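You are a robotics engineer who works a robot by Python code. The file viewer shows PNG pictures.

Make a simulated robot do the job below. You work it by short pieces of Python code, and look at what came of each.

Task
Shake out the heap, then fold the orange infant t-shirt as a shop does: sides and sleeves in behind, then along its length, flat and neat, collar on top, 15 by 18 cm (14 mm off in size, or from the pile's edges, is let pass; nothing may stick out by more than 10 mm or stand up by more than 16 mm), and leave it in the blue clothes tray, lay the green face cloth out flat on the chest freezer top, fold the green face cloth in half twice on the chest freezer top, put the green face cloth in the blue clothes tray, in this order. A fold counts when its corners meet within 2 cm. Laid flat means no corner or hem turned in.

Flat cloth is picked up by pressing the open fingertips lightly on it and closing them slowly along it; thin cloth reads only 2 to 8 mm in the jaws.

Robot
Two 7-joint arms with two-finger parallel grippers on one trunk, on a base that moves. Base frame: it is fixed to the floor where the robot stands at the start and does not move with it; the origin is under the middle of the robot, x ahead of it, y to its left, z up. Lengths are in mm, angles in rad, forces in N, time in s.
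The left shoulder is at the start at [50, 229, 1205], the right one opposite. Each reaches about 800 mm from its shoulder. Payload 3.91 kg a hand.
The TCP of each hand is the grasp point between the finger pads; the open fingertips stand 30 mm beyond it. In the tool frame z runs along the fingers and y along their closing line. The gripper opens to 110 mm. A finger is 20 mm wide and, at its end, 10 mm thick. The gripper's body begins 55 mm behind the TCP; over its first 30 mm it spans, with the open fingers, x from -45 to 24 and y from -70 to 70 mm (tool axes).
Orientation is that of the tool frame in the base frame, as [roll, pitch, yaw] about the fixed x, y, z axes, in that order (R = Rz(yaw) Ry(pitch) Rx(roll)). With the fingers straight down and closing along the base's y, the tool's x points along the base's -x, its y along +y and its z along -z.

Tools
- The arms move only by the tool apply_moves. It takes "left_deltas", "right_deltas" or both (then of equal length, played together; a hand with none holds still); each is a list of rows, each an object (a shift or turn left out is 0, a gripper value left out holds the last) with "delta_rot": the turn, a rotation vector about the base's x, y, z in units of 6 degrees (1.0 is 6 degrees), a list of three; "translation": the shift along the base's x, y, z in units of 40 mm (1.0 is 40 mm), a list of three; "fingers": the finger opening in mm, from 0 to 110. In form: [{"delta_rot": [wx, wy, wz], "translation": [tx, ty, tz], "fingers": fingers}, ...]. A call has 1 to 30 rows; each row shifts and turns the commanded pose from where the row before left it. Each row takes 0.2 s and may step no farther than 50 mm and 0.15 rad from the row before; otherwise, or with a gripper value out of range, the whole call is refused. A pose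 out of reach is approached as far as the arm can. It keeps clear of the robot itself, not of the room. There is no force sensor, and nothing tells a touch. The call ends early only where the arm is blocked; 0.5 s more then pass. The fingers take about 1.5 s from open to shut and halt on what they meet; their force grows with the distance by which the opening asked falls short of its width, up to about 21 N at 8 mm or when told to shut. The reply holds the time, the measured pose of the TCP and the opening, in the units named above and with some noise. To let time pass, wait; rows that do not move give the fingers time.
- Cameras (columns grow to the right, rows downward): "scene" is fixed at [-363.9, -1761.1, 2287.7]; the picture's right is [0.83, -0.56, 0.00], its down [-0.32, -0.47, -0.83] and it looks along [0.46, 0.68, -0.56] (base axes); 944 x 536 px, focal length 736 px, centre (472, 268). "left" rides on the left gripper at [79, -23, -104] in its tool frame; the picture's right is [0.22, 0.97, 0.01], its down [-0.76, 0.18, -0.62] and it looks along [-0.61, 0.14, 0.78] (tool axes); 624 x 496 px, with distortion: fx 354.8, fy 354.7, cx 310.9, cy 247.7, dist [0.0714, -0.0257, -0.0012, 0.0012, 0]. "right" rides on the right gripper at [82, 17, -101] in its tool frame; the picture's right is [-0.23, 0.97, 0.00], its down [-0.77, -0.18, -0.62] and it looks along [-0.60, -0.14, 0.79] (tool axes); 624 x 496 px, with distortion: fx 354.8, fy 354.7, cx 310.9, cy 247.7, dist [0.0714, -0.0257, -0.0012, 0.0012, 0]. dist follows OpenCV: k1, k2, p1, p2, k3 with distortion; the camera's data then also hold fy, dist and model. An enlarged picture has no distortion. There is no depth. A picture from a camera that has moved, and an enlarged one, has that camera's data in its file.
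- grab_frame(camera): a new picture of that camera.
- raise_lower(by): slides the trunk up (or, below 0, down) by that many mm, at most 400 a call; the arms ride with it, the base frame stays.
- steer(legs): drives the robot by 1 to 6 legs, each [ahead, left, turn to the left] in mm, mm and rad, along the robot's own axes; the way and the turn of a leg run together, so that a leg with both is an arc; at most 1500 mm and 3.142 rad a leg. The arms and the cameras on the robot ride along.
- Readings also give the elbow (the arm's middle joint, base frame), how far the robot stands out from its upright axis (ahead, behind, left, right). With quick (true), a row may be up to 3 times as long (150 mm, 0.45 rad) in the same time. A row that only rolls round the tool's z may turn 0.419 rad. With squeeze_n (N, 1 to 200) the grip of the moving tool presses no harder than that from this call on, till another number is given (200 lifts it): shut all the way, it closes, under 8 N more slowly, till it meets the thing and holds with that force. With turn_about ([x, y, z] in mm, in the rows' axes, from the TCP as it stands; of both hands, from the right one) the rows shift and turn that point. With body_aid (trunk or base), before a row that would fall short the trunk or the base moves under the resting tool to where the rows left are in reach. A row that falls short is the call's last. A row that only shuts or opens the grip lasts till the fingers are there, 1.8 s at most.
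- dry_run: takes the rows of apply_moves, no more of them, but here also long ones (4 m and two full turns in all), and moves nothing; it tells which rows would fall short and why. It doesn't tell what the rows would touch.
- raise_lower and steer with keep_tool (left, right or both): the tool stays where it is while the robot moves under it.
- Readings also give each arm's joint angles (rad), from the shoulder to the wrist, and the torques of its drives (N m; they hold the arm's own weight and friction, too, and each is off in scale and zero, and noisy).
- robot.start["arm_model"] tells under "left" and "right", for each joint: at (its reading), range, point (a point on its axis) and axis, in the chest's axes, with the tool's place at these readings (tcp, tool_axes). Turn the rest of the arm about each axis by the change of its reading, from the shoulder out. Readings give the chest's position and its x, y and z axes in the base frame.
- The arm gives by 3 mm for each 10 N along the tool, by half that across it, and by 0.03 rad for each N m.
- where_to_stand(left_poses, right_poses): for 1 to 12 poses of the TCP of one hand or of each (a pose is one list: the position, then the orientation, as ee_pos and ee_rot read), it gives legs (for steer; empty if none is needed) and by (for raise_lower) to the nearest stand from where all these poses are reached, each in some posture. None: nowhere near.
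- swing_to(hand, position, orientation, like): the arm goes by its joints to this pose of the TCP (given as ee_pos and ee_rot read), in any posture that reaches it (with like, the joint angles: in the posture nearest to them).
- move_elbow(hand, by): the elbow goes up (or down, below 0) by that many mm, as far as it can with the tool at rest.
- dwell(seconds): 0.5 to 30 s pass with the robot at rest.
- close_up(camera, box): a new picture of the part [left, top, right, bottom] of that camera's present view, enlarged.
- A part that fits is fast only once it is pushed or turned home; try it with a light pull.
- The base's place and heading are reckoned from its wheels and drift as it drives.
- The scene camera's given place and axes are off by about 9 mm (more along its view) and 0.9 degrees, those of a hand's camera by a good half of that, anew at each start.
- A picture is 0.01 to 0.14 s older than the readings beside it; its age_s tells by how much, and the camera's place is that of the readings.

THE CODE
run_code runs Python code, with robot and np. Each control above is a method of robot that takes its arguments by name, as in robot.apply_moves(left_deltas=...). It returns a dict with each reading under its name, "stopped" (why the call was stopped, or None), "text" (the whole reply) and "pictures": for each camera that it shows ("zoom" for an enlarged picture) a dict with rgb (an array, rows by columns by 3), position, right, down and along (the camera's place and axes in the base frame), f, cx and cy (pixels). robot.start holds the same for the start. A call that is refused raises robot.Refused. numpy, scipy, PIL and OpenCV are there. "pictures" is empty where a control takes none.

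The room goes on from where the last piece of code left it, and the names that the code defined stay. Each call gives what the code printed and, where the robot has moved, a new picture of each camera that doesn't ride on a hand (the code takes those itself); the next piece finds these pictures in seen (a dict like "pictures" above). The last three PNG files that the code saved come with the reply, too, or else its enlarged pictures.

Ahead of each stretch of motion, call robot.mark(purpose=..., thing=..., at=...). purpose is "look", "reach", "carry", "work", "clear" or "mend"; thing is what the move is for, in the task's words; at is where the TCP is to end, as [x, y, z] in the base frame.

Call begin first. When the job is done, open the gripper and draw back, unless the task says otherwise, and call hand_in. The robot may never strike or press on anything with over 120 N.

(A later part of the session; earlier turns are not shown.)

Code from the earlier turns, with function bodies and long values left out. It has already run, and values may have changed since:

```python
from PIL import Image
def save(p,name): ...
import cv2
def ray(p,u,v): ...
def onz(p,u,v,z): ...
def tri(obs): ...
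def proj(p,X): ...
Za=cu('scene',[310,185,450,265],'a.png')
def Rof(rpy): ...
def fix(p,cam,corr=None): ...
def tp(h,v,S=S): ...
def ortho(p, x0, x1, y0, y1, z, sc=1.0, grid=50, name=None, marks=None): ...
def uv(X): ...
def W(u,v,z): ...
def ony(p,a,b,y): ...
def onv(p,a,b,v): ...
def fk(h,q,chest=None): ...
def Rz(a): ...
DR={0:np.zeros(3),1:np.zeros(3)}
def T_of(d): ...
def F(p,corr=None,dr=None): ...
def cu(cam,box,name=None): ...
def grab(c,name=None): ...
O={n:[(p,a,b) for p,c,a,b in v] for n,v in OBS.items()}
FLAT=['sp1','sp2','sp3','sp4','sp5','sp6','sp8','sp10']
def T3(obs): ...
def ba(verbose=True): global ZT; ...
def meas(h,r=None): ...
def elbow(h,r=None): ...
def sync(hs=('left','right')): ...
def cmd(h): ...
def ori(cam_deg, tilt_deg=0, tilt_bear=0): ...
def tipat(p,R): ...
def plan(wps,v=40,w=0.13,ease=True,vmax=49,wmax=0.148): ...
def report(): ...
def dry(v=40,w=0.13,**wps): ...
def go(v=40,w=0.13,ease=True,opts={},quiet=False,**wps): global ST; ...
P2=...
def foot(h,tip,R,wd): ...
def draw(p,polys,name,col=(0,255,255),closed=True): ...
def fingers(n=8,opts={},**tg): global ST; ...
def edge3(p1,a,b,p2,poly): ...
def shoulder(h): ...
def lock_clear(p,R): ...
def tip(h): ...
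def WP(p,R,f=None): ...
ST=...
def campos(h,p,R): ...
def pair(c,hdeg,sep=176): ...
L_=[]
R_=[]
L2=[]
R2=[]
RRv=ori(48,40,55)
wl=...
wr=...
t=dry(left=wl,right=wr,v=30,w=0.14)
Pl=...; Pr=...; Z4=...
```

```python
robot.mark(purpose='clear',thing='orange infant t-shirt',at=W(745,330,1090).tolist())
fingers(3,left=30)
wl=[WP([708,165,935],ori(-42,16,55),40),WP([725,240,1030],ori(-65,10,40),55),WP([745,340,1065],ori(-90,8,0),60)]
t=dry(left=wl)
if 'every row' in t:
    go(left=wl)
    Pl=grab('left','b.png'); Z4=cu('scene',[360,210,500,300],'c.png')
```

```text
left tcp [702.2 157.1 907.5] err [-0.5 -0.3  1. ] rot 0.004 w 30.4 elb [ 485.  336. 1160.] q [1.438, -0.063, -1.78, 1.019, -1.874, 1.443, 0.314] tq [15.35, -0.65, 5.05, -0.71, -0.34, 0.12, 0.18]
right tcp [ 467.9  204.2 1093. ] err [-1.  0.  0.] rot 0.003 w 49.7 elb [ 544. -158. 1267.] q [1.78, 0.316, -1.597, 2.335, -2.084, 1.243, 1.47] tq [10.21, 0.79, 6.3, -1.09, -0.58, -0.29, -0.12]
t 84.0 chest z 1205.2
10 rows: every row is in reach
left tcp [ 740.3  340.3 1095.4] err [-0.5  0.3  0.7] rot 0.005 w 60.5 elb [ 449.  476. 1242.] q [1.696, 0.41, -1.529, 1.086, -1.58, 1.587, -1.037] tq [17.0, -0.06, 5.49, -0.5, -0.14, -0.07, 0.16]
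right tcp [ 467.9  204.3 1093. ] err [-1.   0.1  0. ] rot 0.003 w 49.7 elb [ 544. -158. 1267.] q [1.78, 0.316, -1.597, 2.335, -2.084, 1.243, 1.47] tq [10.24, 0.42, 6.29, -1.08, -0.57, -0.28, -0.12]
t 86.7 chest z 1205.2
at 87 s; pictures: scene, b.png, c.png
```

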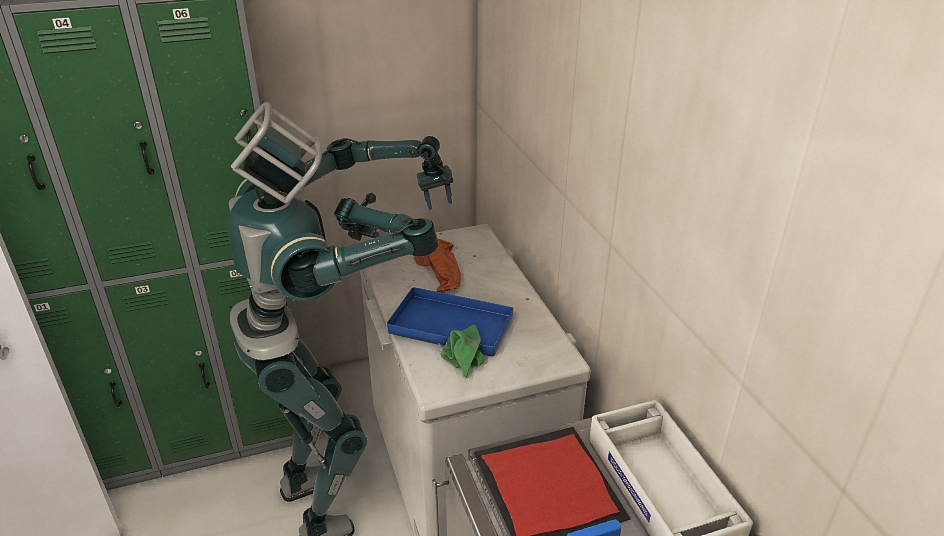

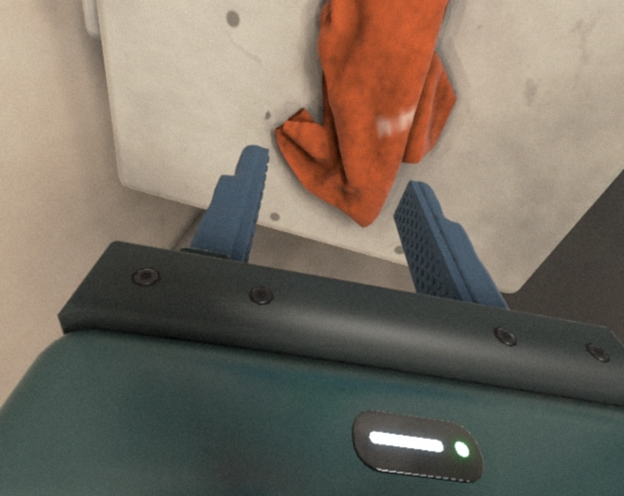

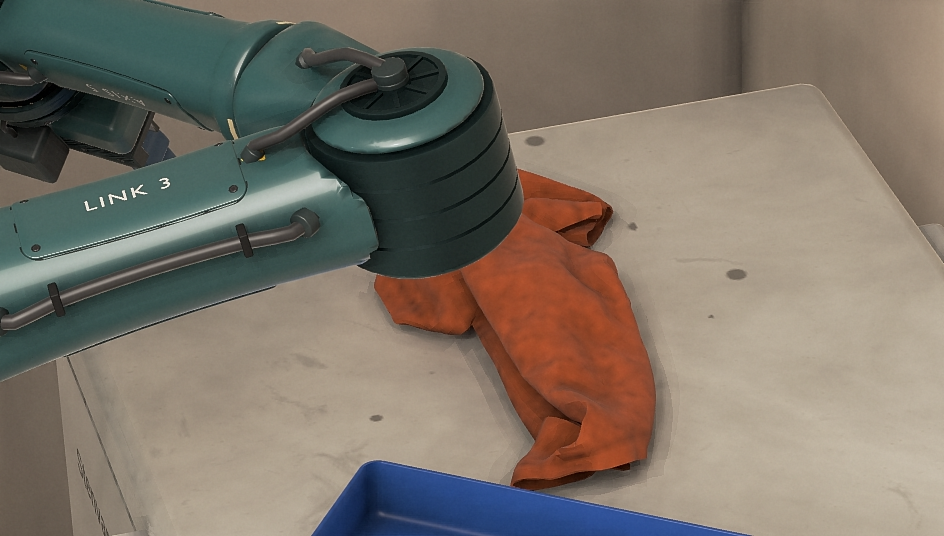

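```python
L9=cu('left',[260,20,480,240],'a.png')
Image.fromarray(np.hstack([ortho(F(L9),600,850,260,530,858,2.6),ortho(F(Z4),600,850,260,530,858,2.6)])).save('o.png')
Z8=cu('scene',[410,232,460,272],'b.png')
```

```text
at 87 s; pictures: a.png, o.png, b.png
```

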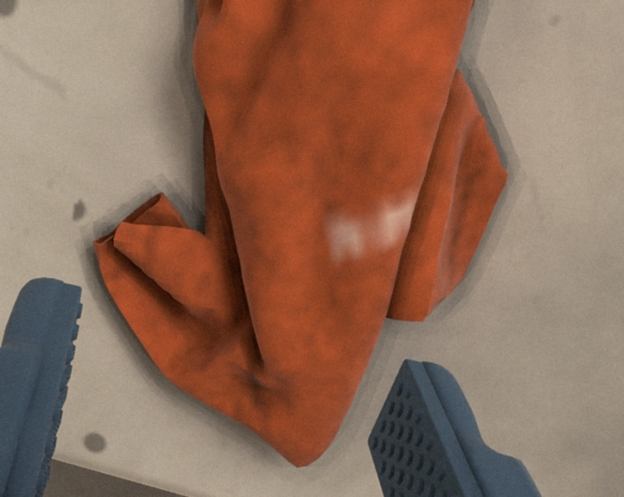

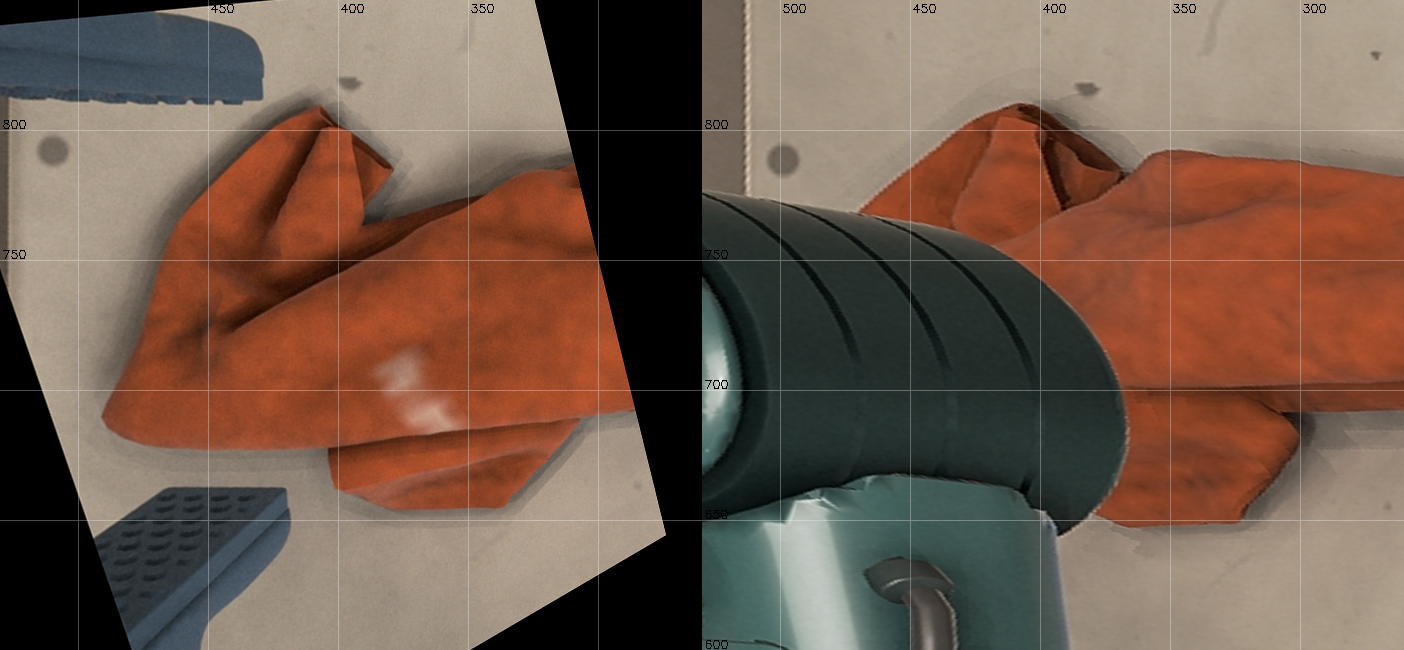

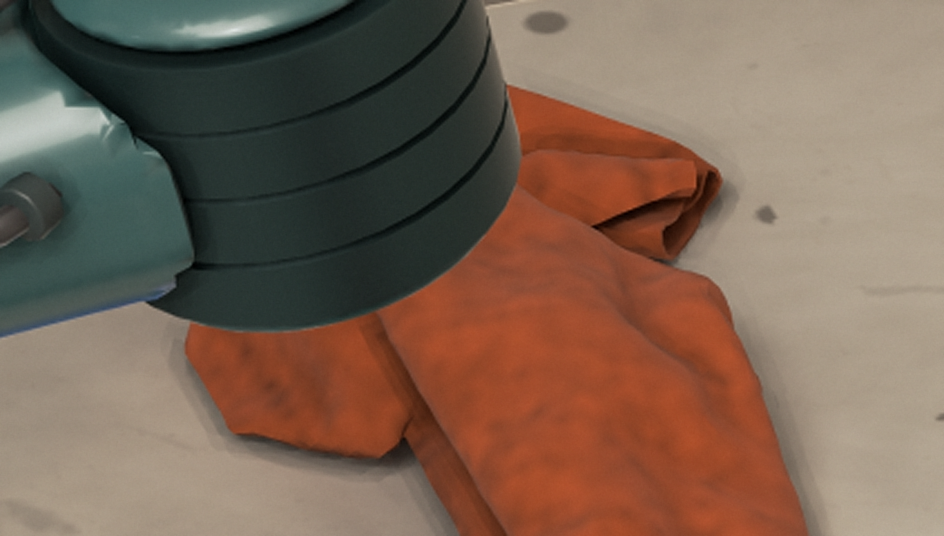

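```python
print(ST['stands out'])
robot.mark(purpose='reach',thing='orange infant t-shirt',at=W(666,388,880).tolist())
ST=robot.steer(legs=[[0,8,0.14]],keep_tool='both'); print(ST['text'])
CUR=2; DR[2]=DR[1].copy(); sync()
print(shoulder('left').round(),shoulder('right').round()); report()
Pl=grab('left'); Pr=grab('right','a.png'); L9b=cu('left',[180,0,500,270],'b.png')
```

```text
[660.0, 300.0, 400.0, 360.0]
clock: 90.8
left_ee_pos: [799.8, 125.0, 1095.3]
left_ee_rot: [-3.006, -0.002, -1.852]
left_gripper_width: 60.5
left_joint angles: [1.695, 0.127, -1.524, 0.815, -1.576, 1.576, -1.161]
left_joint torques: [17.05, 0.3, 4.9, -0.79, -0.1, -0.16, 0.11]
left_elbow: [534.1, 307.0, 1244.1]
right_ee_pos: [500.9, 68.9, 1093.7]
right_ee_rot: [-3.039, -0.691, 0.525]
right_gripper_width: 49.7
right_joint angles: [1.801, 0.463, -1.602, 2.449, -2.077, 1.302, 1.546]
right_joint torques: [9.94, 0.39, 5.86, -1.16, -0.57, -0.25, -0.12]
right_elbow: [504.9, -291.1, 1268.8]
trunk travel left (down, up): [-424.0, 79.0]
robot x, y, heading: [175.7, 62.2, -0.002]
stands out: [680.0, 300.0, 310.0, 400.0]
chest position: [176.2, 58.8, 1204.3]
chest axes: [[1.0, -0.0007, 0.0], [0.0007, 1.0, 0.0], [0.0, 0.0, 1.0]]
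stopped in leg 1: the robot was blocked; the commanded pose is now the measured one
[ 146.  339. 1204.] [ 268. -103. 1204.]
left tcp [ 741.8  335.6 1095.3] err [0. 0. 0.] rot 0.0 w 60.5 elb [ 437.  440. 1244.] q [1.695, 0.127, -1.524, 0.815, -1.576, 1.576, -1.161] tq [17.05, 0.3, 4.9, -0.79, -0.1, -0.16, 0.11]
right tcp [ 468.8  201.4 1093.7] err [0. 0. 0.] rot 0.0 w 49.7 elb [ 569. -144. 1269.] q [1.801, 0.463, -1.602, 2.449, -2.077, 1.302, 1.546] tq [9.94, 0.39, 5.86, -1.16, -0.57, -0.25, -0.12]
t 90.8 chest z 1204.3
at 91 s; pictures: scene, a.png, b.png
```

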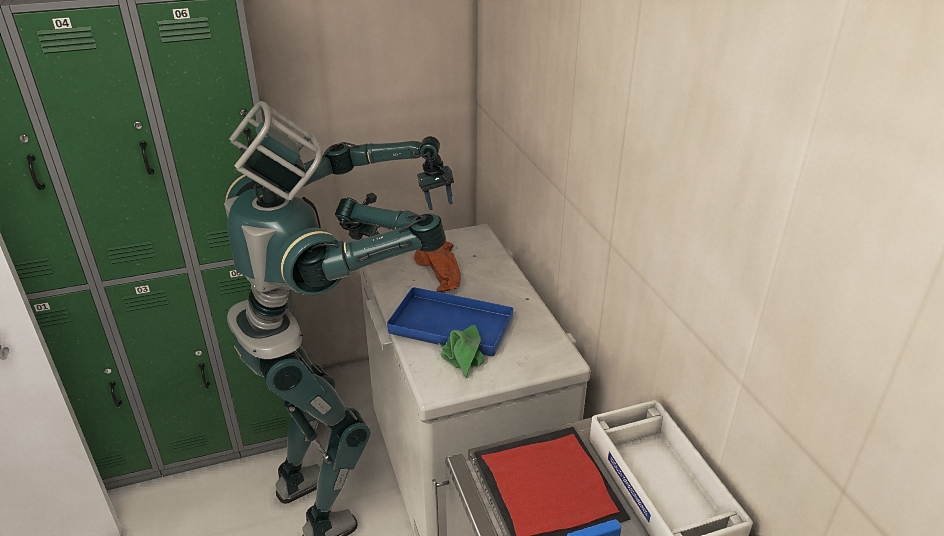

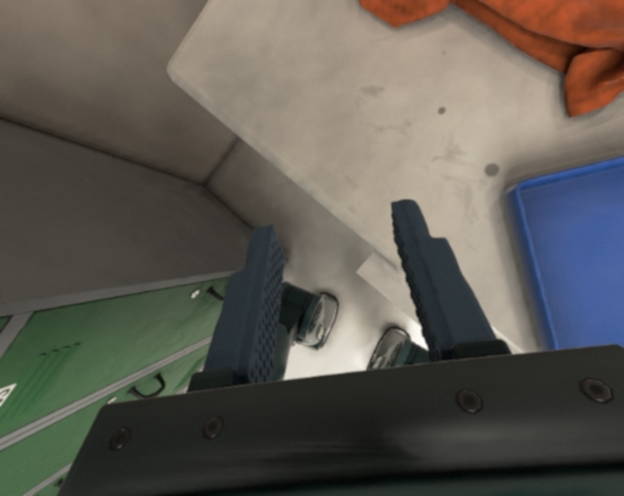

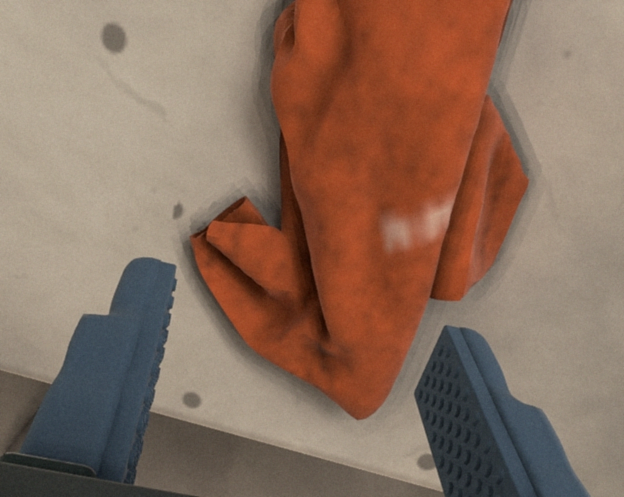

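```python
def spot(p,X,rad=9):
    q=proj(F(p),X)[0]; g=cv2.cvtColor(p['rgb'],cv2.COLOR_RGB2GRAY).astype(float); g=cv2.GaussianBlur(g,(0,0),1.2)
    a,b=int(q[0]),int(q[1]); w=g[max(0,b-rad):b+rad+1,max(0,a-rad):a+rad+1]
    j,i=np.unravel_index(w.argmin(),w.shape); a=max(0,a-rad)+i; b=max(0,b-rad)+j
    w=g[b-rad:b+rad+1,a-rad:a+rad+1]; m=np.clip(np.median(w)-w-0.4*(np.median(w)-w.min()),0,None)
    yy,xx=np.mgrid[-rad:rad+1,-rad:rad+1]; return a+(m*xx).sum()/m.sum(), b+(m*yy).sum()/m.sum()
O['sp5']+=[(L9b,114,37.5)]; O['sp6']+=[(L9b,178,211),(P2,130,106)]
O['sp7']=[(Za,878,326),(L9b,191,400)]; O['sp11']=[(L9b,567,54),(Pr,441.5,110.5),(Z4,377,418)]
O['sp4']+=[(Pr,491.5,170)]; O['tFL']+=[(Pr,507,193)]
FLAT+=['sp7']
del O['sp11']
ba()
Image.fromarray(ortho(F(L9b),600,850,260,530,856,3)).save('o.png')
```

```text
{'scene': (array([0.63, 0.4 , 0.09]), array([ 0.6, -0.1,  1.8])), 'left': (array([-0.1 , -0.29, -0.38]), array([ 2. , -0.1,  1.1])), 'right': (array([ 0.44,  0.04, -0.47]), array([-5.4, -0.7, -0.8]))} ztop 849.0091256437473 16.250834834389284 {0: array([0., 0., 0.]), 1: array([ 4.96033964e+00, -6.94517561e-01, -2.94767538e-03]), 2: array([ 2.68705793, -0.14512887, -0.00368175])}
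tNL (array([465. , -10. , 887.2]), [0.7, 1.6, 0.9])
tFL (array([589.6, 151.9, 886. ]), [0.3, 1.5, 1.9, 0.8, 2.5])
tNR (array([ 735.8, -221.8,  887.9]), [0.2, 0.8, 0.7])
sp1 (array([ 490.7, -177.9,  848.8]), [0.1, 0.1])
sp2 (array([ 576.4, -179. ,  849.7]), [0.1, 0.3, 0.4])
sp3 (array([633.5, 508.2, 850.5]), [0.5, 0.3, 0.5])
sp4 (array([600.1, 173.6, 847.9]), [2.4, 3.5, 1.7, 7.0])
g1 (array([ 627.7, -289.8,  853.6]), [0.6, 0.8, 0.3])
g2 (array([ 716.7, -102. ,  886.9]), [0.4, 0.5, 0.5])
g3 (array([ 591.4, -132.5,  869.7]), [0.2, 0.3, 0.3])
s1 (array([593.2, 245.5, 851.2]), [0.1, 0.2, 0.1])
s2 (array([661.7, 203.9, 857.2]), [0.3, 0.3, 0.5])
s3 (array([680.9, 390.1, 858.6]), [1.9, 1.9])
h (array([470.9, -29.7, 823.4]), [1.2, 0.4, 0.8])
sp5 (array([862.4, 323.6, 848.7]), [0.8, 0.7, 1.0])
sp6 (array([819.8, 394.7, 849.4]), [0.5, 1.1, 0.4, 1.3])
sp8 (array([834.1, 285.5, 847.8]), [0.2, 0.2])
tFR (array([856.7, -64.6, 891.5]), [0.8, 0.8])
sp10 (array([894. ,   8.1, 851.6]), [0.6, 0.6])
sp7 (array([794. , 514.1, 847.6]), [0.5, 0.5])
at 91 s; pictures: o.png
```

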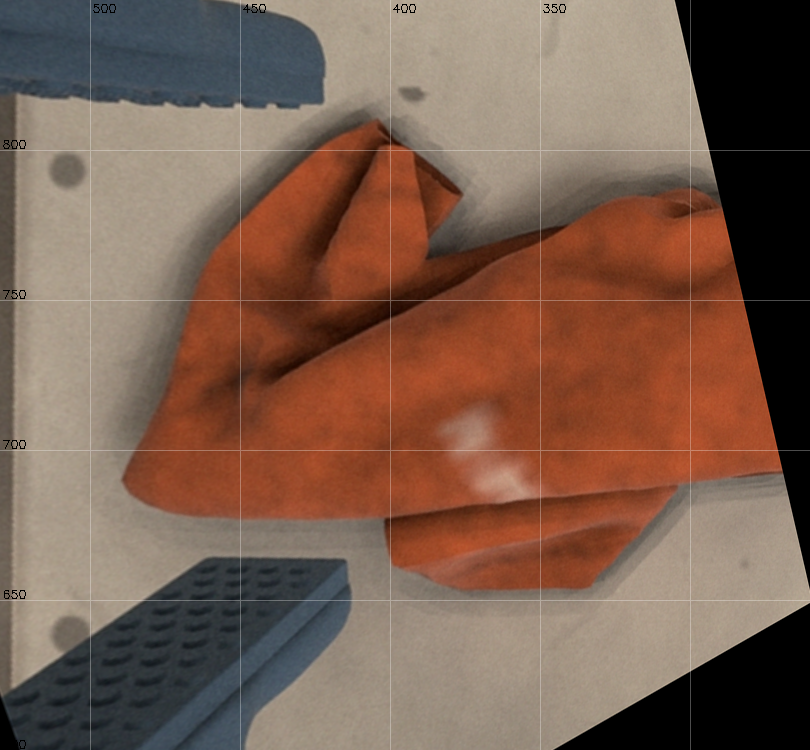

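```python
RLa=ori(-20,14,-20); RRa=ori(20,25,20)
wl=[WP([754.5,451,905],RLa,44)]
wr=[WP([600,335,975],ori(25,28,30),46)]
print(lock_clear(*wl[0][:2]))
t=dry(left=wl+[WP([754.5,451,848],RLa,44)],right=wr+[WP([664,386,850],RRa,46)])
if 'every row' in t:
    robot.mark(purpose='reach',thing='orange infant t-shirt',at=W(754,451,880).tolist())
    go(left=wl,right=wr)
    Z2=cu('left',[200,0,520,260]); draw(Z2,foot('left',[754.5,451,852],RLa,44),'a.png'); Pr=grab('right','b.png')
```

```text
(60, 582)
15 rows: every row is in reach
left tcp [747.4 453.3 934.1] err [-0.2 -0.2 -0. ] rot 0.007 w 43.8 elb [ 408.  495. 1156.] q [1.403, 0.328, -1.522, 0.749, -1.627, 1.215, -0.211] tq [17.45, 0.42, 4.34, 0.17, -0.01, -0.23, 0.14]
right tcp [ 587.2  328.8 1001.7] err [-0.6  0.8  0.2] rot 0.003 w 46.2 elb [ 561.   -8. 1214.] q [1.609, 0.024, -1.724, 1.574, -2.021, 1.304, 1.478] tq [12.82, 0.09, 7.2, -0.67, -0.4, -0.13, -0.09]
t 94.2 chest z 1205.3
at 94 s; pictures: scene, a.png, b.png
```

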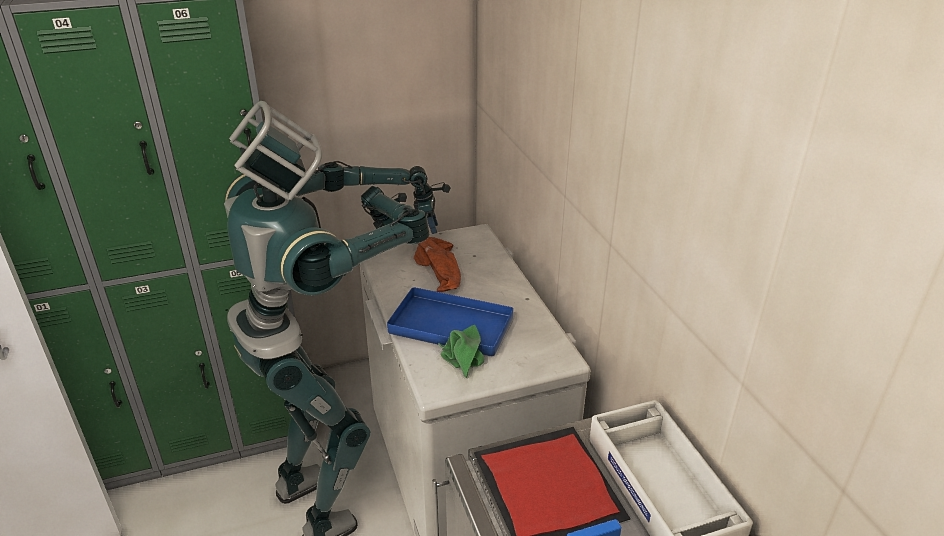

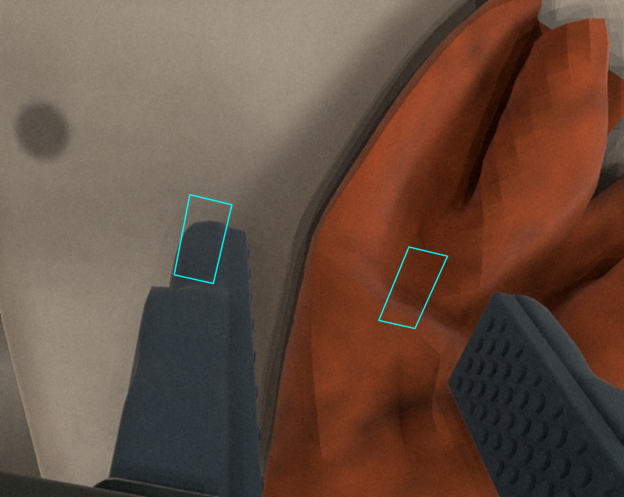

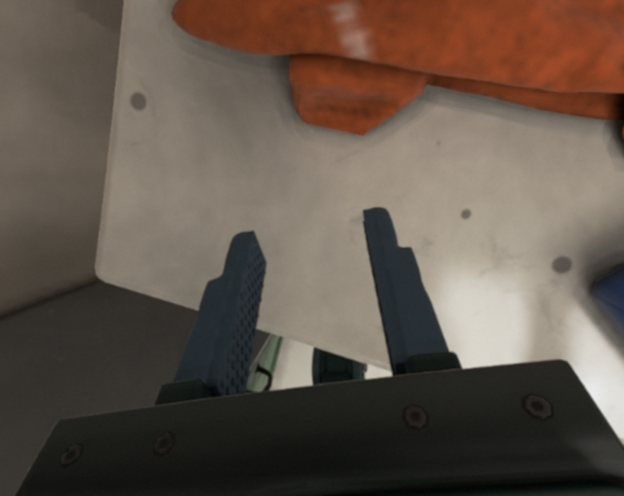

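```python
pa=np.array([754.5,451,0])+9*np.array([np.cos(np.radians(250)),np.sin(np.radians(250)),0])
go(left=[WP(pa+[0,0,866],RLa,44),WP(pa+[0,0,850],RLa,44)],v=[25,9])
cu('left',[200,60,520,320],'a.png')
robot.mark(purpose='work',thing='orange infant t-shirt',at=W(*cmd('left')[0]).tolist())
fingers(7,left=0)
cu('left',[200,60,520,320],'b.png'); R9=cu('right',[160,0,480,200],'c.png')
```

```text
left tcp [744.6 444.6 881.1] err [ 0.  -0.4  2. ] rot 0.007 w 44.0 elb [ 409.  482. 1130.] q [1.318, 0.283, -1.532, 0.681, -1.641, 1.124, -0.236] tq [14.99, -0.02, 3.63, -0.09, -0.13, -0.14, 0.06]
right tcp [ 586.8  328.7 1001.7] err [-1.   0.7  0.2] rot 0.003 w 46.2 elb [ 561.   -8. 1214.] q [1.609, 0.024, -1.724, 1.574, -2.021, 1.304, 1.48] tq [13.03, 0.47, 7.07, -0.39, -0.43, -0.23, -0.12]
t 95.6 chest z 1205.4
left tcp [745.4 445.3 880.9] err [0.8 0.2 1.8] rot 0.002 w 2.9 elb [ 409.  481. 1130.] q [1.318, 0.281, -1.532, 0.674, -1.641, 1.124, -0.236] tq [15.44, 0.41, 3.35, -0.39, -0.23, -0.13, 0.12]
right tcp [ 586.8  328.7 1001.7] err [-1.   0.7  0.2] rot 0.003 w 46.2 elb [ 561.   -8. 1214.] q [1.609, 0.024, -1.724, 1.574, -2.021, 1.306, 1.48] tq [13.25, 0.41, 7.11, -0.38, -0.42, -0.23, -0.11]
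t 98.8 chest z 1205.3
at 99 s; pictures: scene, a.png, b.png, c.png
```

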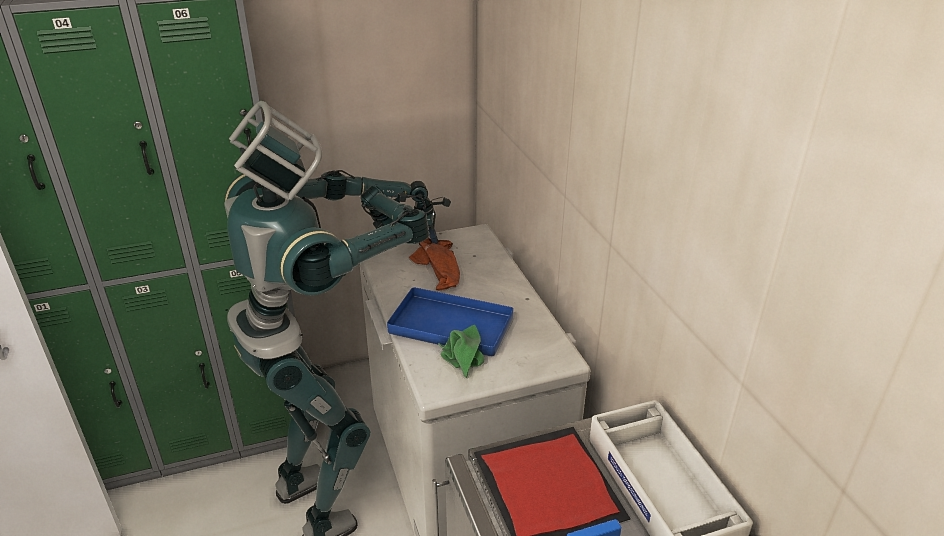

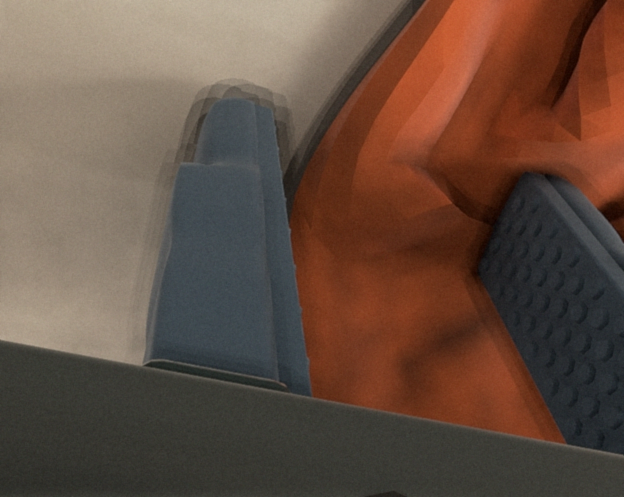

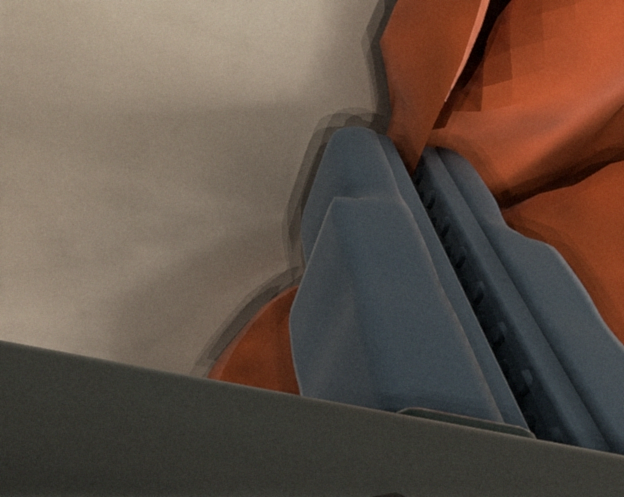

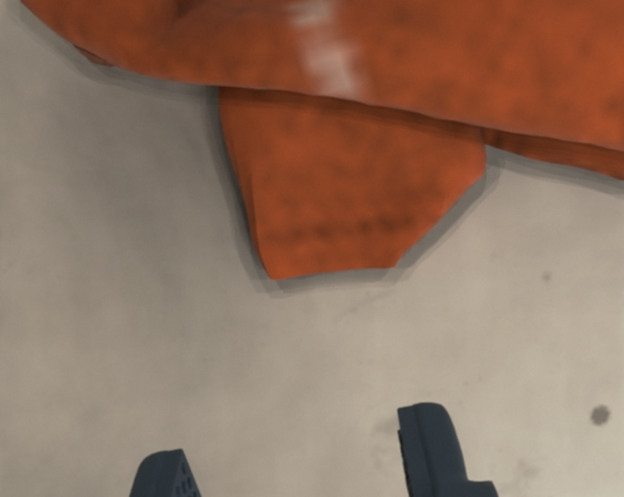

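```python
cu('left',[280,125,380,265],'a.png'); Z8=cu('scene',[405,222,470,270],'b.png')
Pr=grab('right'); ortho(F(Pr),560,740,270,480,853,4,name='o.png',grid=25);
```

```text
at 99 s; pictures: a.png, b.png, o.png
```

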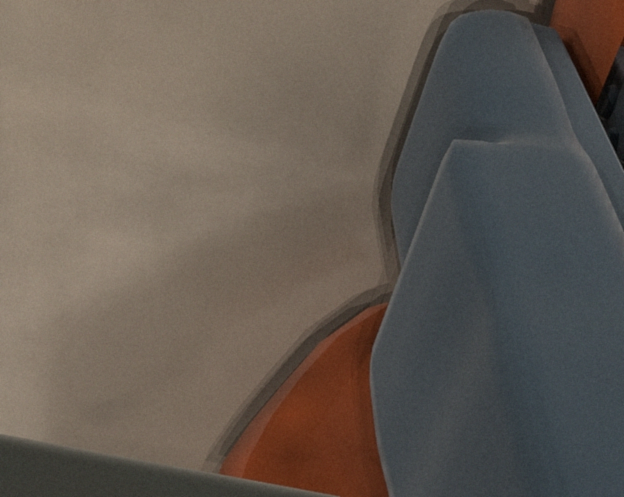

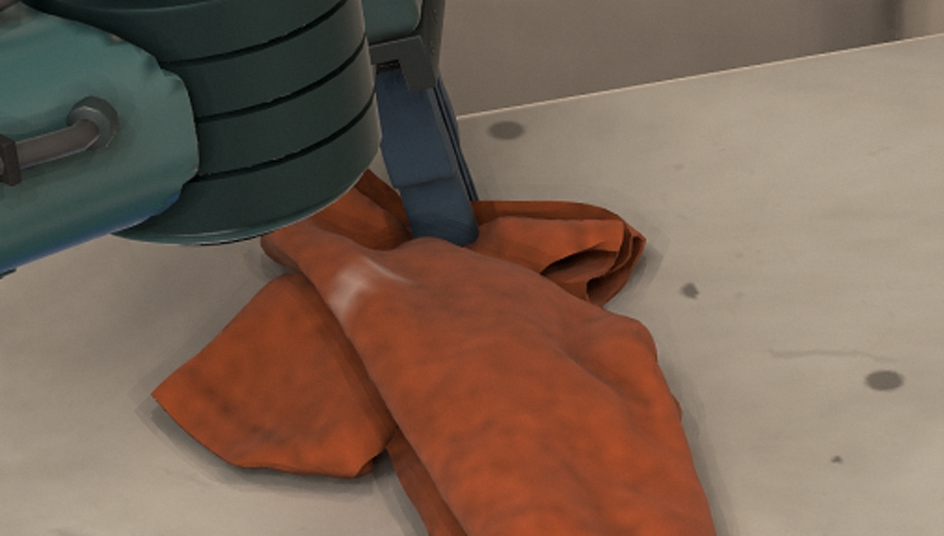

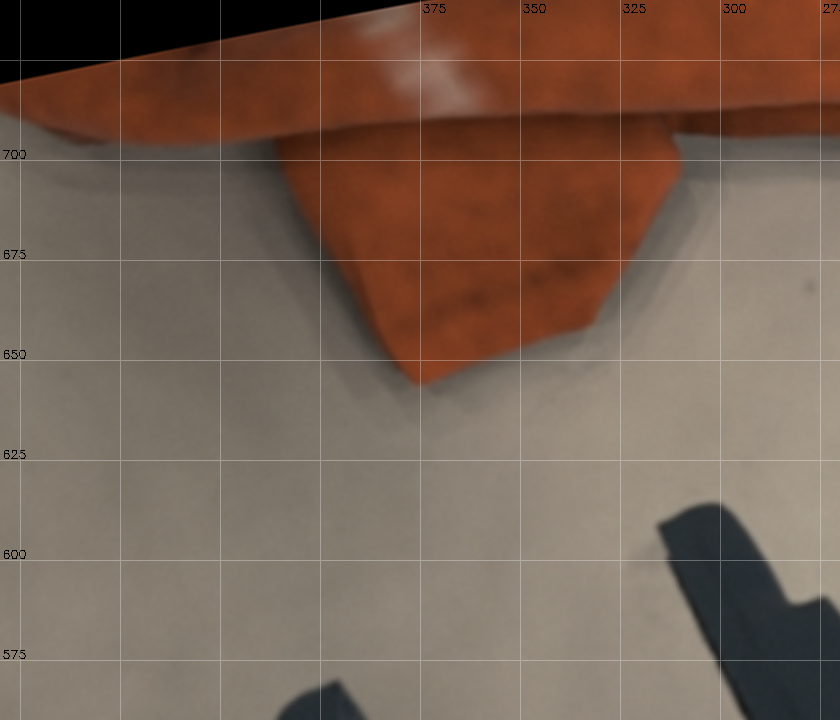

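```python
print('corner',T3([(Z8,153,395),(R9,270,278)]))
print('sh',T3([(Z8,290,275),(R9,219,88)]))
print('c2',T3([(Z8,237,466),(R9,396,265)]))
print('c3',T3([(Z8,362,476),(R9,486,171)]))
print('print',T3([(Z8,345,310),(R9,337,75)]))
print(T3([(Z4,377,418),(R9,600,414)]))
```

```text
corner (array([638.7, 376.3, 857.1]), [5.0, 5.0])
sh (array([692.6, 403.1, 877.5]), [5.4, 5.4])
c2 (array([654.2, 331.6, 855. ]), [5.1, 5.1])
c3 (array([690.2, 309.6, 858.8]), [6.3, 6.3])
print (array([700.5, 363.3, 887. ]), [6.1, 6.1])
(array([621. , 243.2, 848.8]), [4.9, 4.9])
at 99 s; pictures: none, as the robot has not moved
```

```python
RRa=ori(27,25.2,20); pb=np.array([678,377,0.])
wr=[WP(pb+[-8,-4,905],RRa,46),WP(pb+[0,0,872],RRa,46),WP(pb+[0,0,854],RRa,46)]
t=dry(right=wr)
if 'every row' in t:
    robot.mark(purpose='reach',thing='orange infant t-shirt',at=W(*wr[-1][0]).tolist())
    go(right=wr,v=[35,20,10])
    cu('right',[200,60,520,320],'a.png')
```

```text
5 rows: every row is in reach
left tcp [745.2 445.2 881. ] err [0.6 0.2 1.9] rot 0.003 w 2.9 elb [ 409.  481. 1130.] q [1.318, 0.281, -1.532, 0.674, -1.641, 1.124, -0.236] tq [15.21, 0.05, 3.33, -0.28, -0.19, -0.14, 0.08]
right tcp [665.3 372.8 883.6] err [-0.7  0.2  2.5] rot 0.003 w 46.2 elb [ 517.   67. 1140.] q [1.363, -0.255, -1.829, 0.836, -2.012, 1.091, 1.079] tq [12.68, -2.14, 4.44, -0.24, -0.15, -0.5, -0.15]
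t 100.7 chest z 1205.2
at 101 s; pictures: scene, a.png
```

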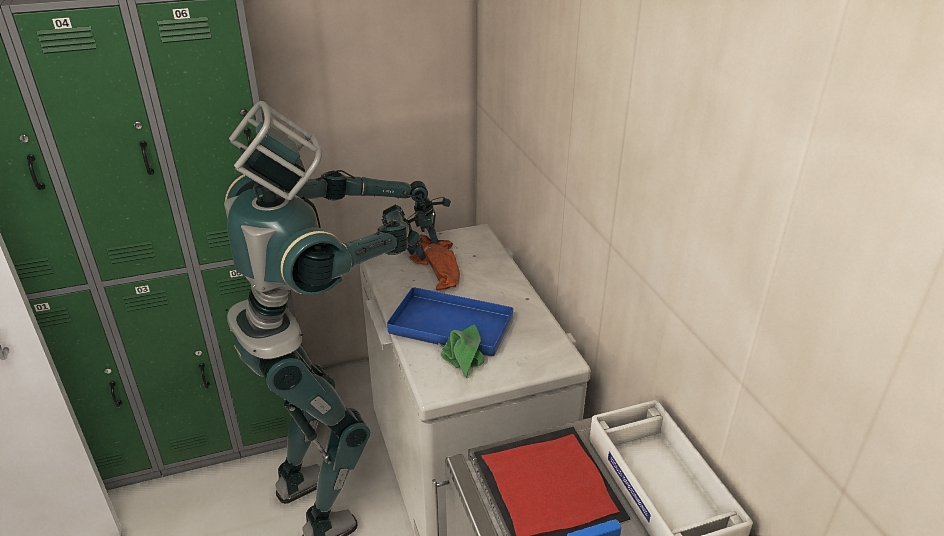

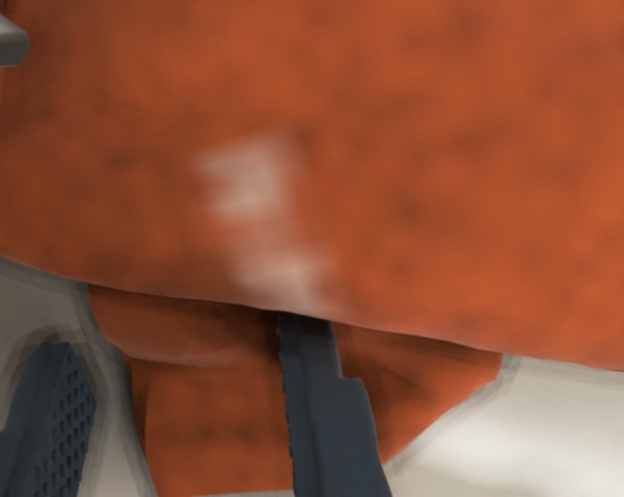

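```python
robot.mark(purpose='work',thing='orange infant t-shirt',at=W(*cmd('right')[0]).tolist())
fingers(7,right=0)
cu('right',[240,100,480,300],'a.png'); cu('left',[240,100,460,280],'b.png'); Z8=cu('scene',[400,222,470,275],'c.png')
```

```text
left tcp [745.2 445.2 880.9] err [0.6 0.2 1.8] rot 0.003 w 2.9 elb [ 409.  481. 1130.] q [1.318, 0.279, -1.532, 0.674, -1.641, 1.124, -0.236] tq [15.57, 0.53, 3.46, 0.31, -0.11, -0.01, 0.1]
right tcp [666.3 372.9 883.9] err [0.3 0.3 2.8] rot 0.008 w 7.0 elb [ 517.   67. 1140.] q [1.365, -0.255, -1.831, 0.836, -2.016, 1.093, 1.077] tq [11.44, -1.68, 4.08, 0.16, 0.14, -0.4, -0.1]
t 108.5 chest z 1205.1
at 109 s; pictures: scene, a.png, b.png, c.png
```

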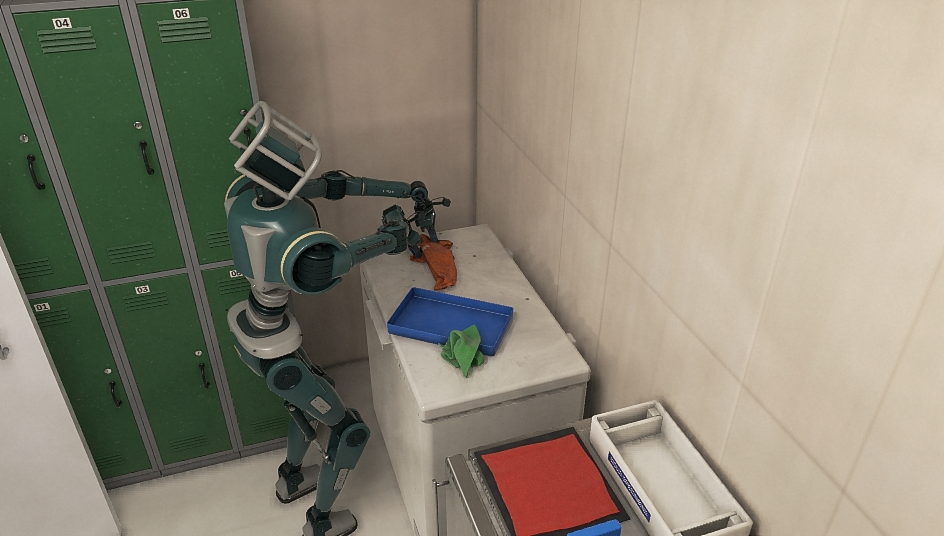

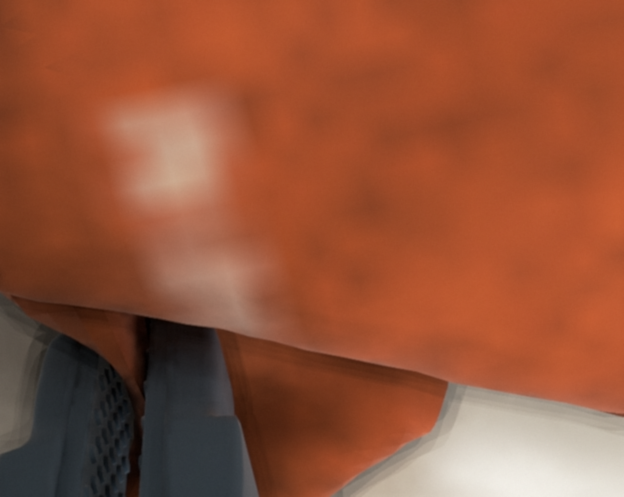

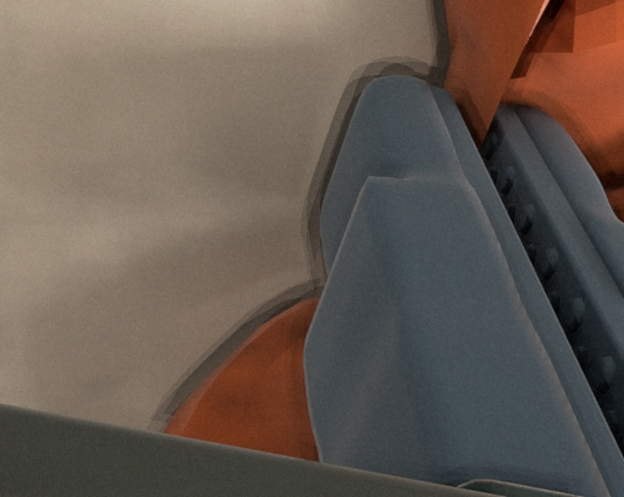

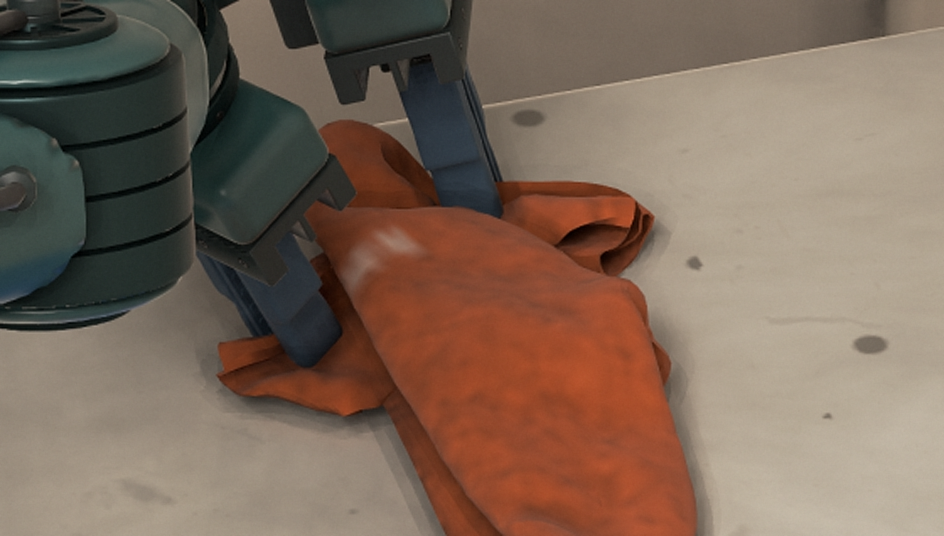

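```python
wl=[WP([752,443,885],RLa),WP([750,445,1010],ori(-15,14,-10)),WP([742,455,1185],ori(-8,14,0))]
wr=[WP([668,376,888],RRa),WP([600,410,1012],ori(20,30,45)),WP([545,452,1185],ori(12,40,62))]
print([lock_clear(*w[:2]) for w in wl])
t=dry(left=wl,right=wr,v=28)
if 'every row' in t:
    robot.mark(purpose='work',thing='orange infant t-shirt',at=W(*wl[-1][0]).tolist())
    go(left=wl,right=wr,v=[16,26,28])
    grab('right','a.png'); grab('left','b.png'); Z4=cu('scene',[340,140,480,280],'c.png')
```

```text
[(62, 582), (55, 566), (67, 590)]
14 rows: every row is in reach
left tcp [ 734.   455.  1213.6] err [-0.7 -0.  -0.5] rot 0.006 w 2.9 elb [ 406.  480. 1296.] q [1.866, 0.281, -1.456, 0.689, -1.583, 1.669, 0.012] tq [16.53, 0.49, 3.88, -0.17, -0.13, -0.29, 0.16]
right tcp [ 535.7  435.1 1208.4] err [-0.2  0.1  0.4] rot 0.003 w 3.5 elb [ 531.   40. 1280.] q [1.801, -0.155, -1.34, 1.349, -1.857, 1.281, 1.627] tq [12.33, 2.64, 6.94, -0.87, -0.41, -0.66, -0.12]
t 112.6 chest z 1206.3
at 113 s; pictures: scene, a.png, b.png, c.png
```

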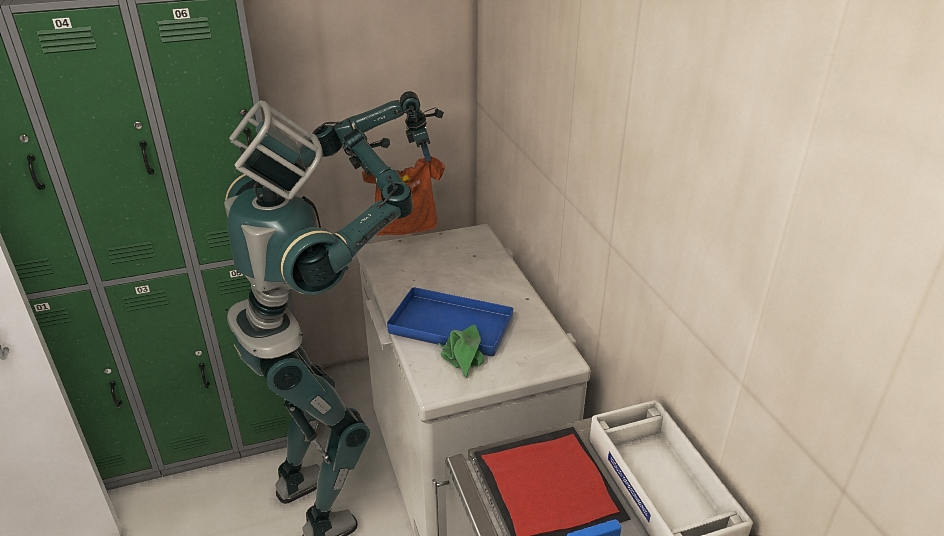

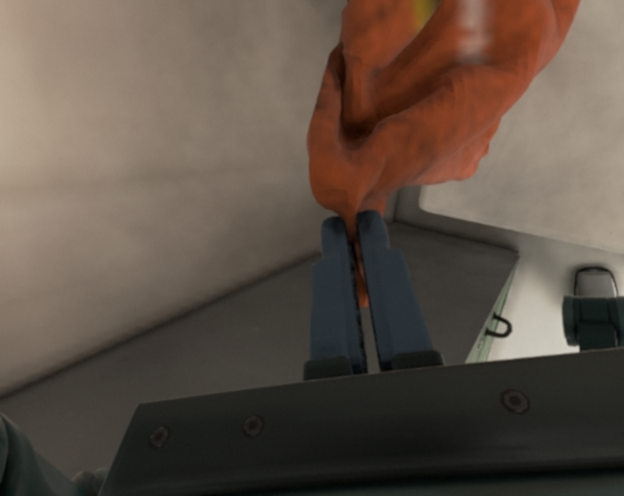

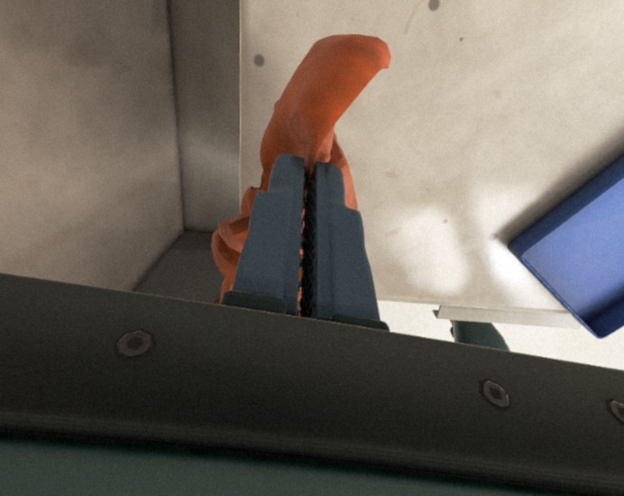

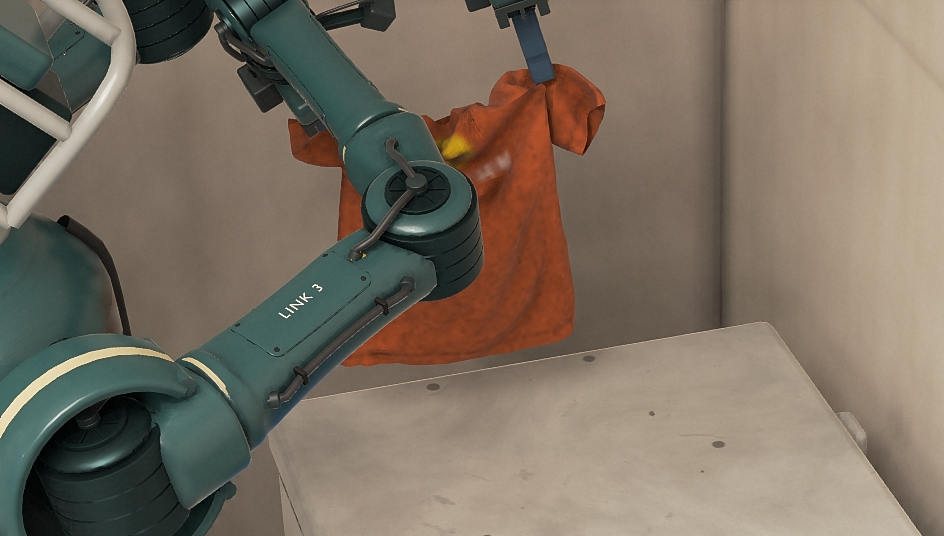

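```python
def onplane_v(p,a,b,v):
    o,d=ray(F(p),a,b); return (o+d*(v-o[1])/d[1]).round()
for nm,(a,b) in dict(hemfar=(574,334),hemnear=(342,366),hemmid=(460,362),armpitfar=(553,143),armpitnear=(341,167),tipL=(543,82),neck=(452,112),slf=(605,103),slf2=(583,155)).items(): print(nm,onplane_v(Z4,a,b,455))
cu('scene',[355,150,455,210],'a.png');
```

```text
hemfar [762. 455. 915.]
hemnear [536. 455. 923.]
hemmid [649. 455. 905.]
armpitfar [ 747.  455. 1120.]
armpitnear [ 549.  455. 1128.]
tipL [ 739.  455. 1183.]
neck [ 654.  455. 1166.]
slf [ 797.  455. 1153.]
slf2 [ 775.  455. 1104.]
at 114 s; pictures: a.png
```

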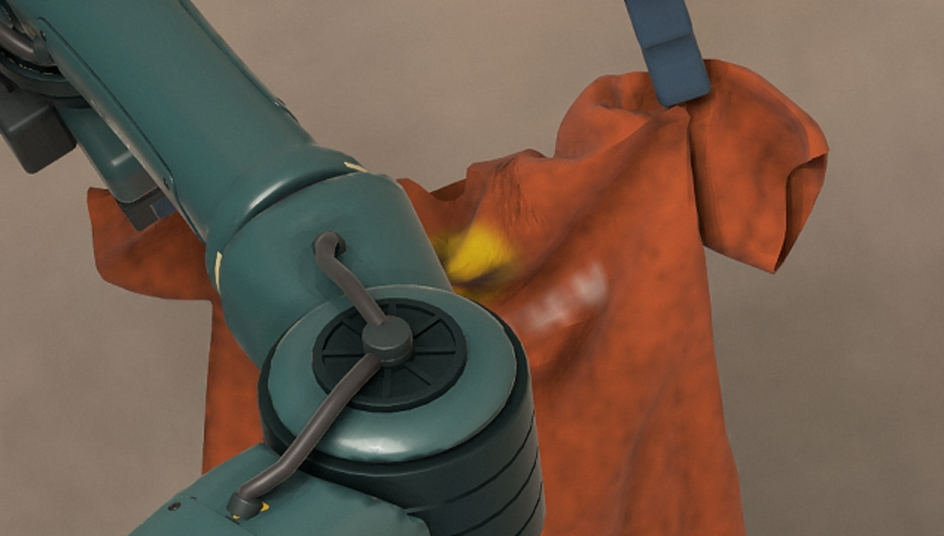

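```python
wl=[WP([760,457,1190],ori(-5,20,0))]; wr=[WP([522,455,1190],ori(10,42,64))]
print([lock_clear(*w[:2]) for w in wl])
t=dry(left=wl,right=wr,v=12)
if 'every row' in t:
    go(left=wl,right=wr,v=12,quiet=True)
    Rw,tw=T_of(DR[CUR])
    seq=[(0,-28,-22),(0,28,22),(0,-28,-22),(0,28,22),(0,0,0)]
    rl=[dict(translation=(Rw.T@np.array(d,float)/40).tolist()) for d in seq]
    ST=robot.apply_moves(left_deltas=rl,right_deltas=rl); print(ST['stopped']); report()
    robot.dwell(seconds=1.0)
    grab('right','a.png'); grab('left','b.png'); Z4=cu('scene',[340,140,480,280],'c.png')
```

```text
[(62, 585)]
2 rows: every row is in reach
None
left tcp [ 748.8  457.7 1217.7] err [-0.9  0.7 -0.5] rot 0.001 w 2.9 elb [ 403.  486. 1294.] q [1.857, 0.302, -1.442, 0.721, -1.604, 1.573, 0.075] tq [16.91, -1.05, 4.14, -0.59, -0.12, -0.39, 0.1]
right tcp [ 512.   437.2 1212.4] err [-1.2  0.2  0.1] rot 0.003 w 3.5 elb [ 531.   40. 1280.] q [1.799, -0.157, -1.326, 1.417, -1.883, 1.274, 1.733] tq [12.17, 2.3, 7.1, -0.97, -0.43, -0.64, -0.09]
t 117.0 chest z 1206.3
at 118 s; pictures: scene, a.png, b.png, c.png
```

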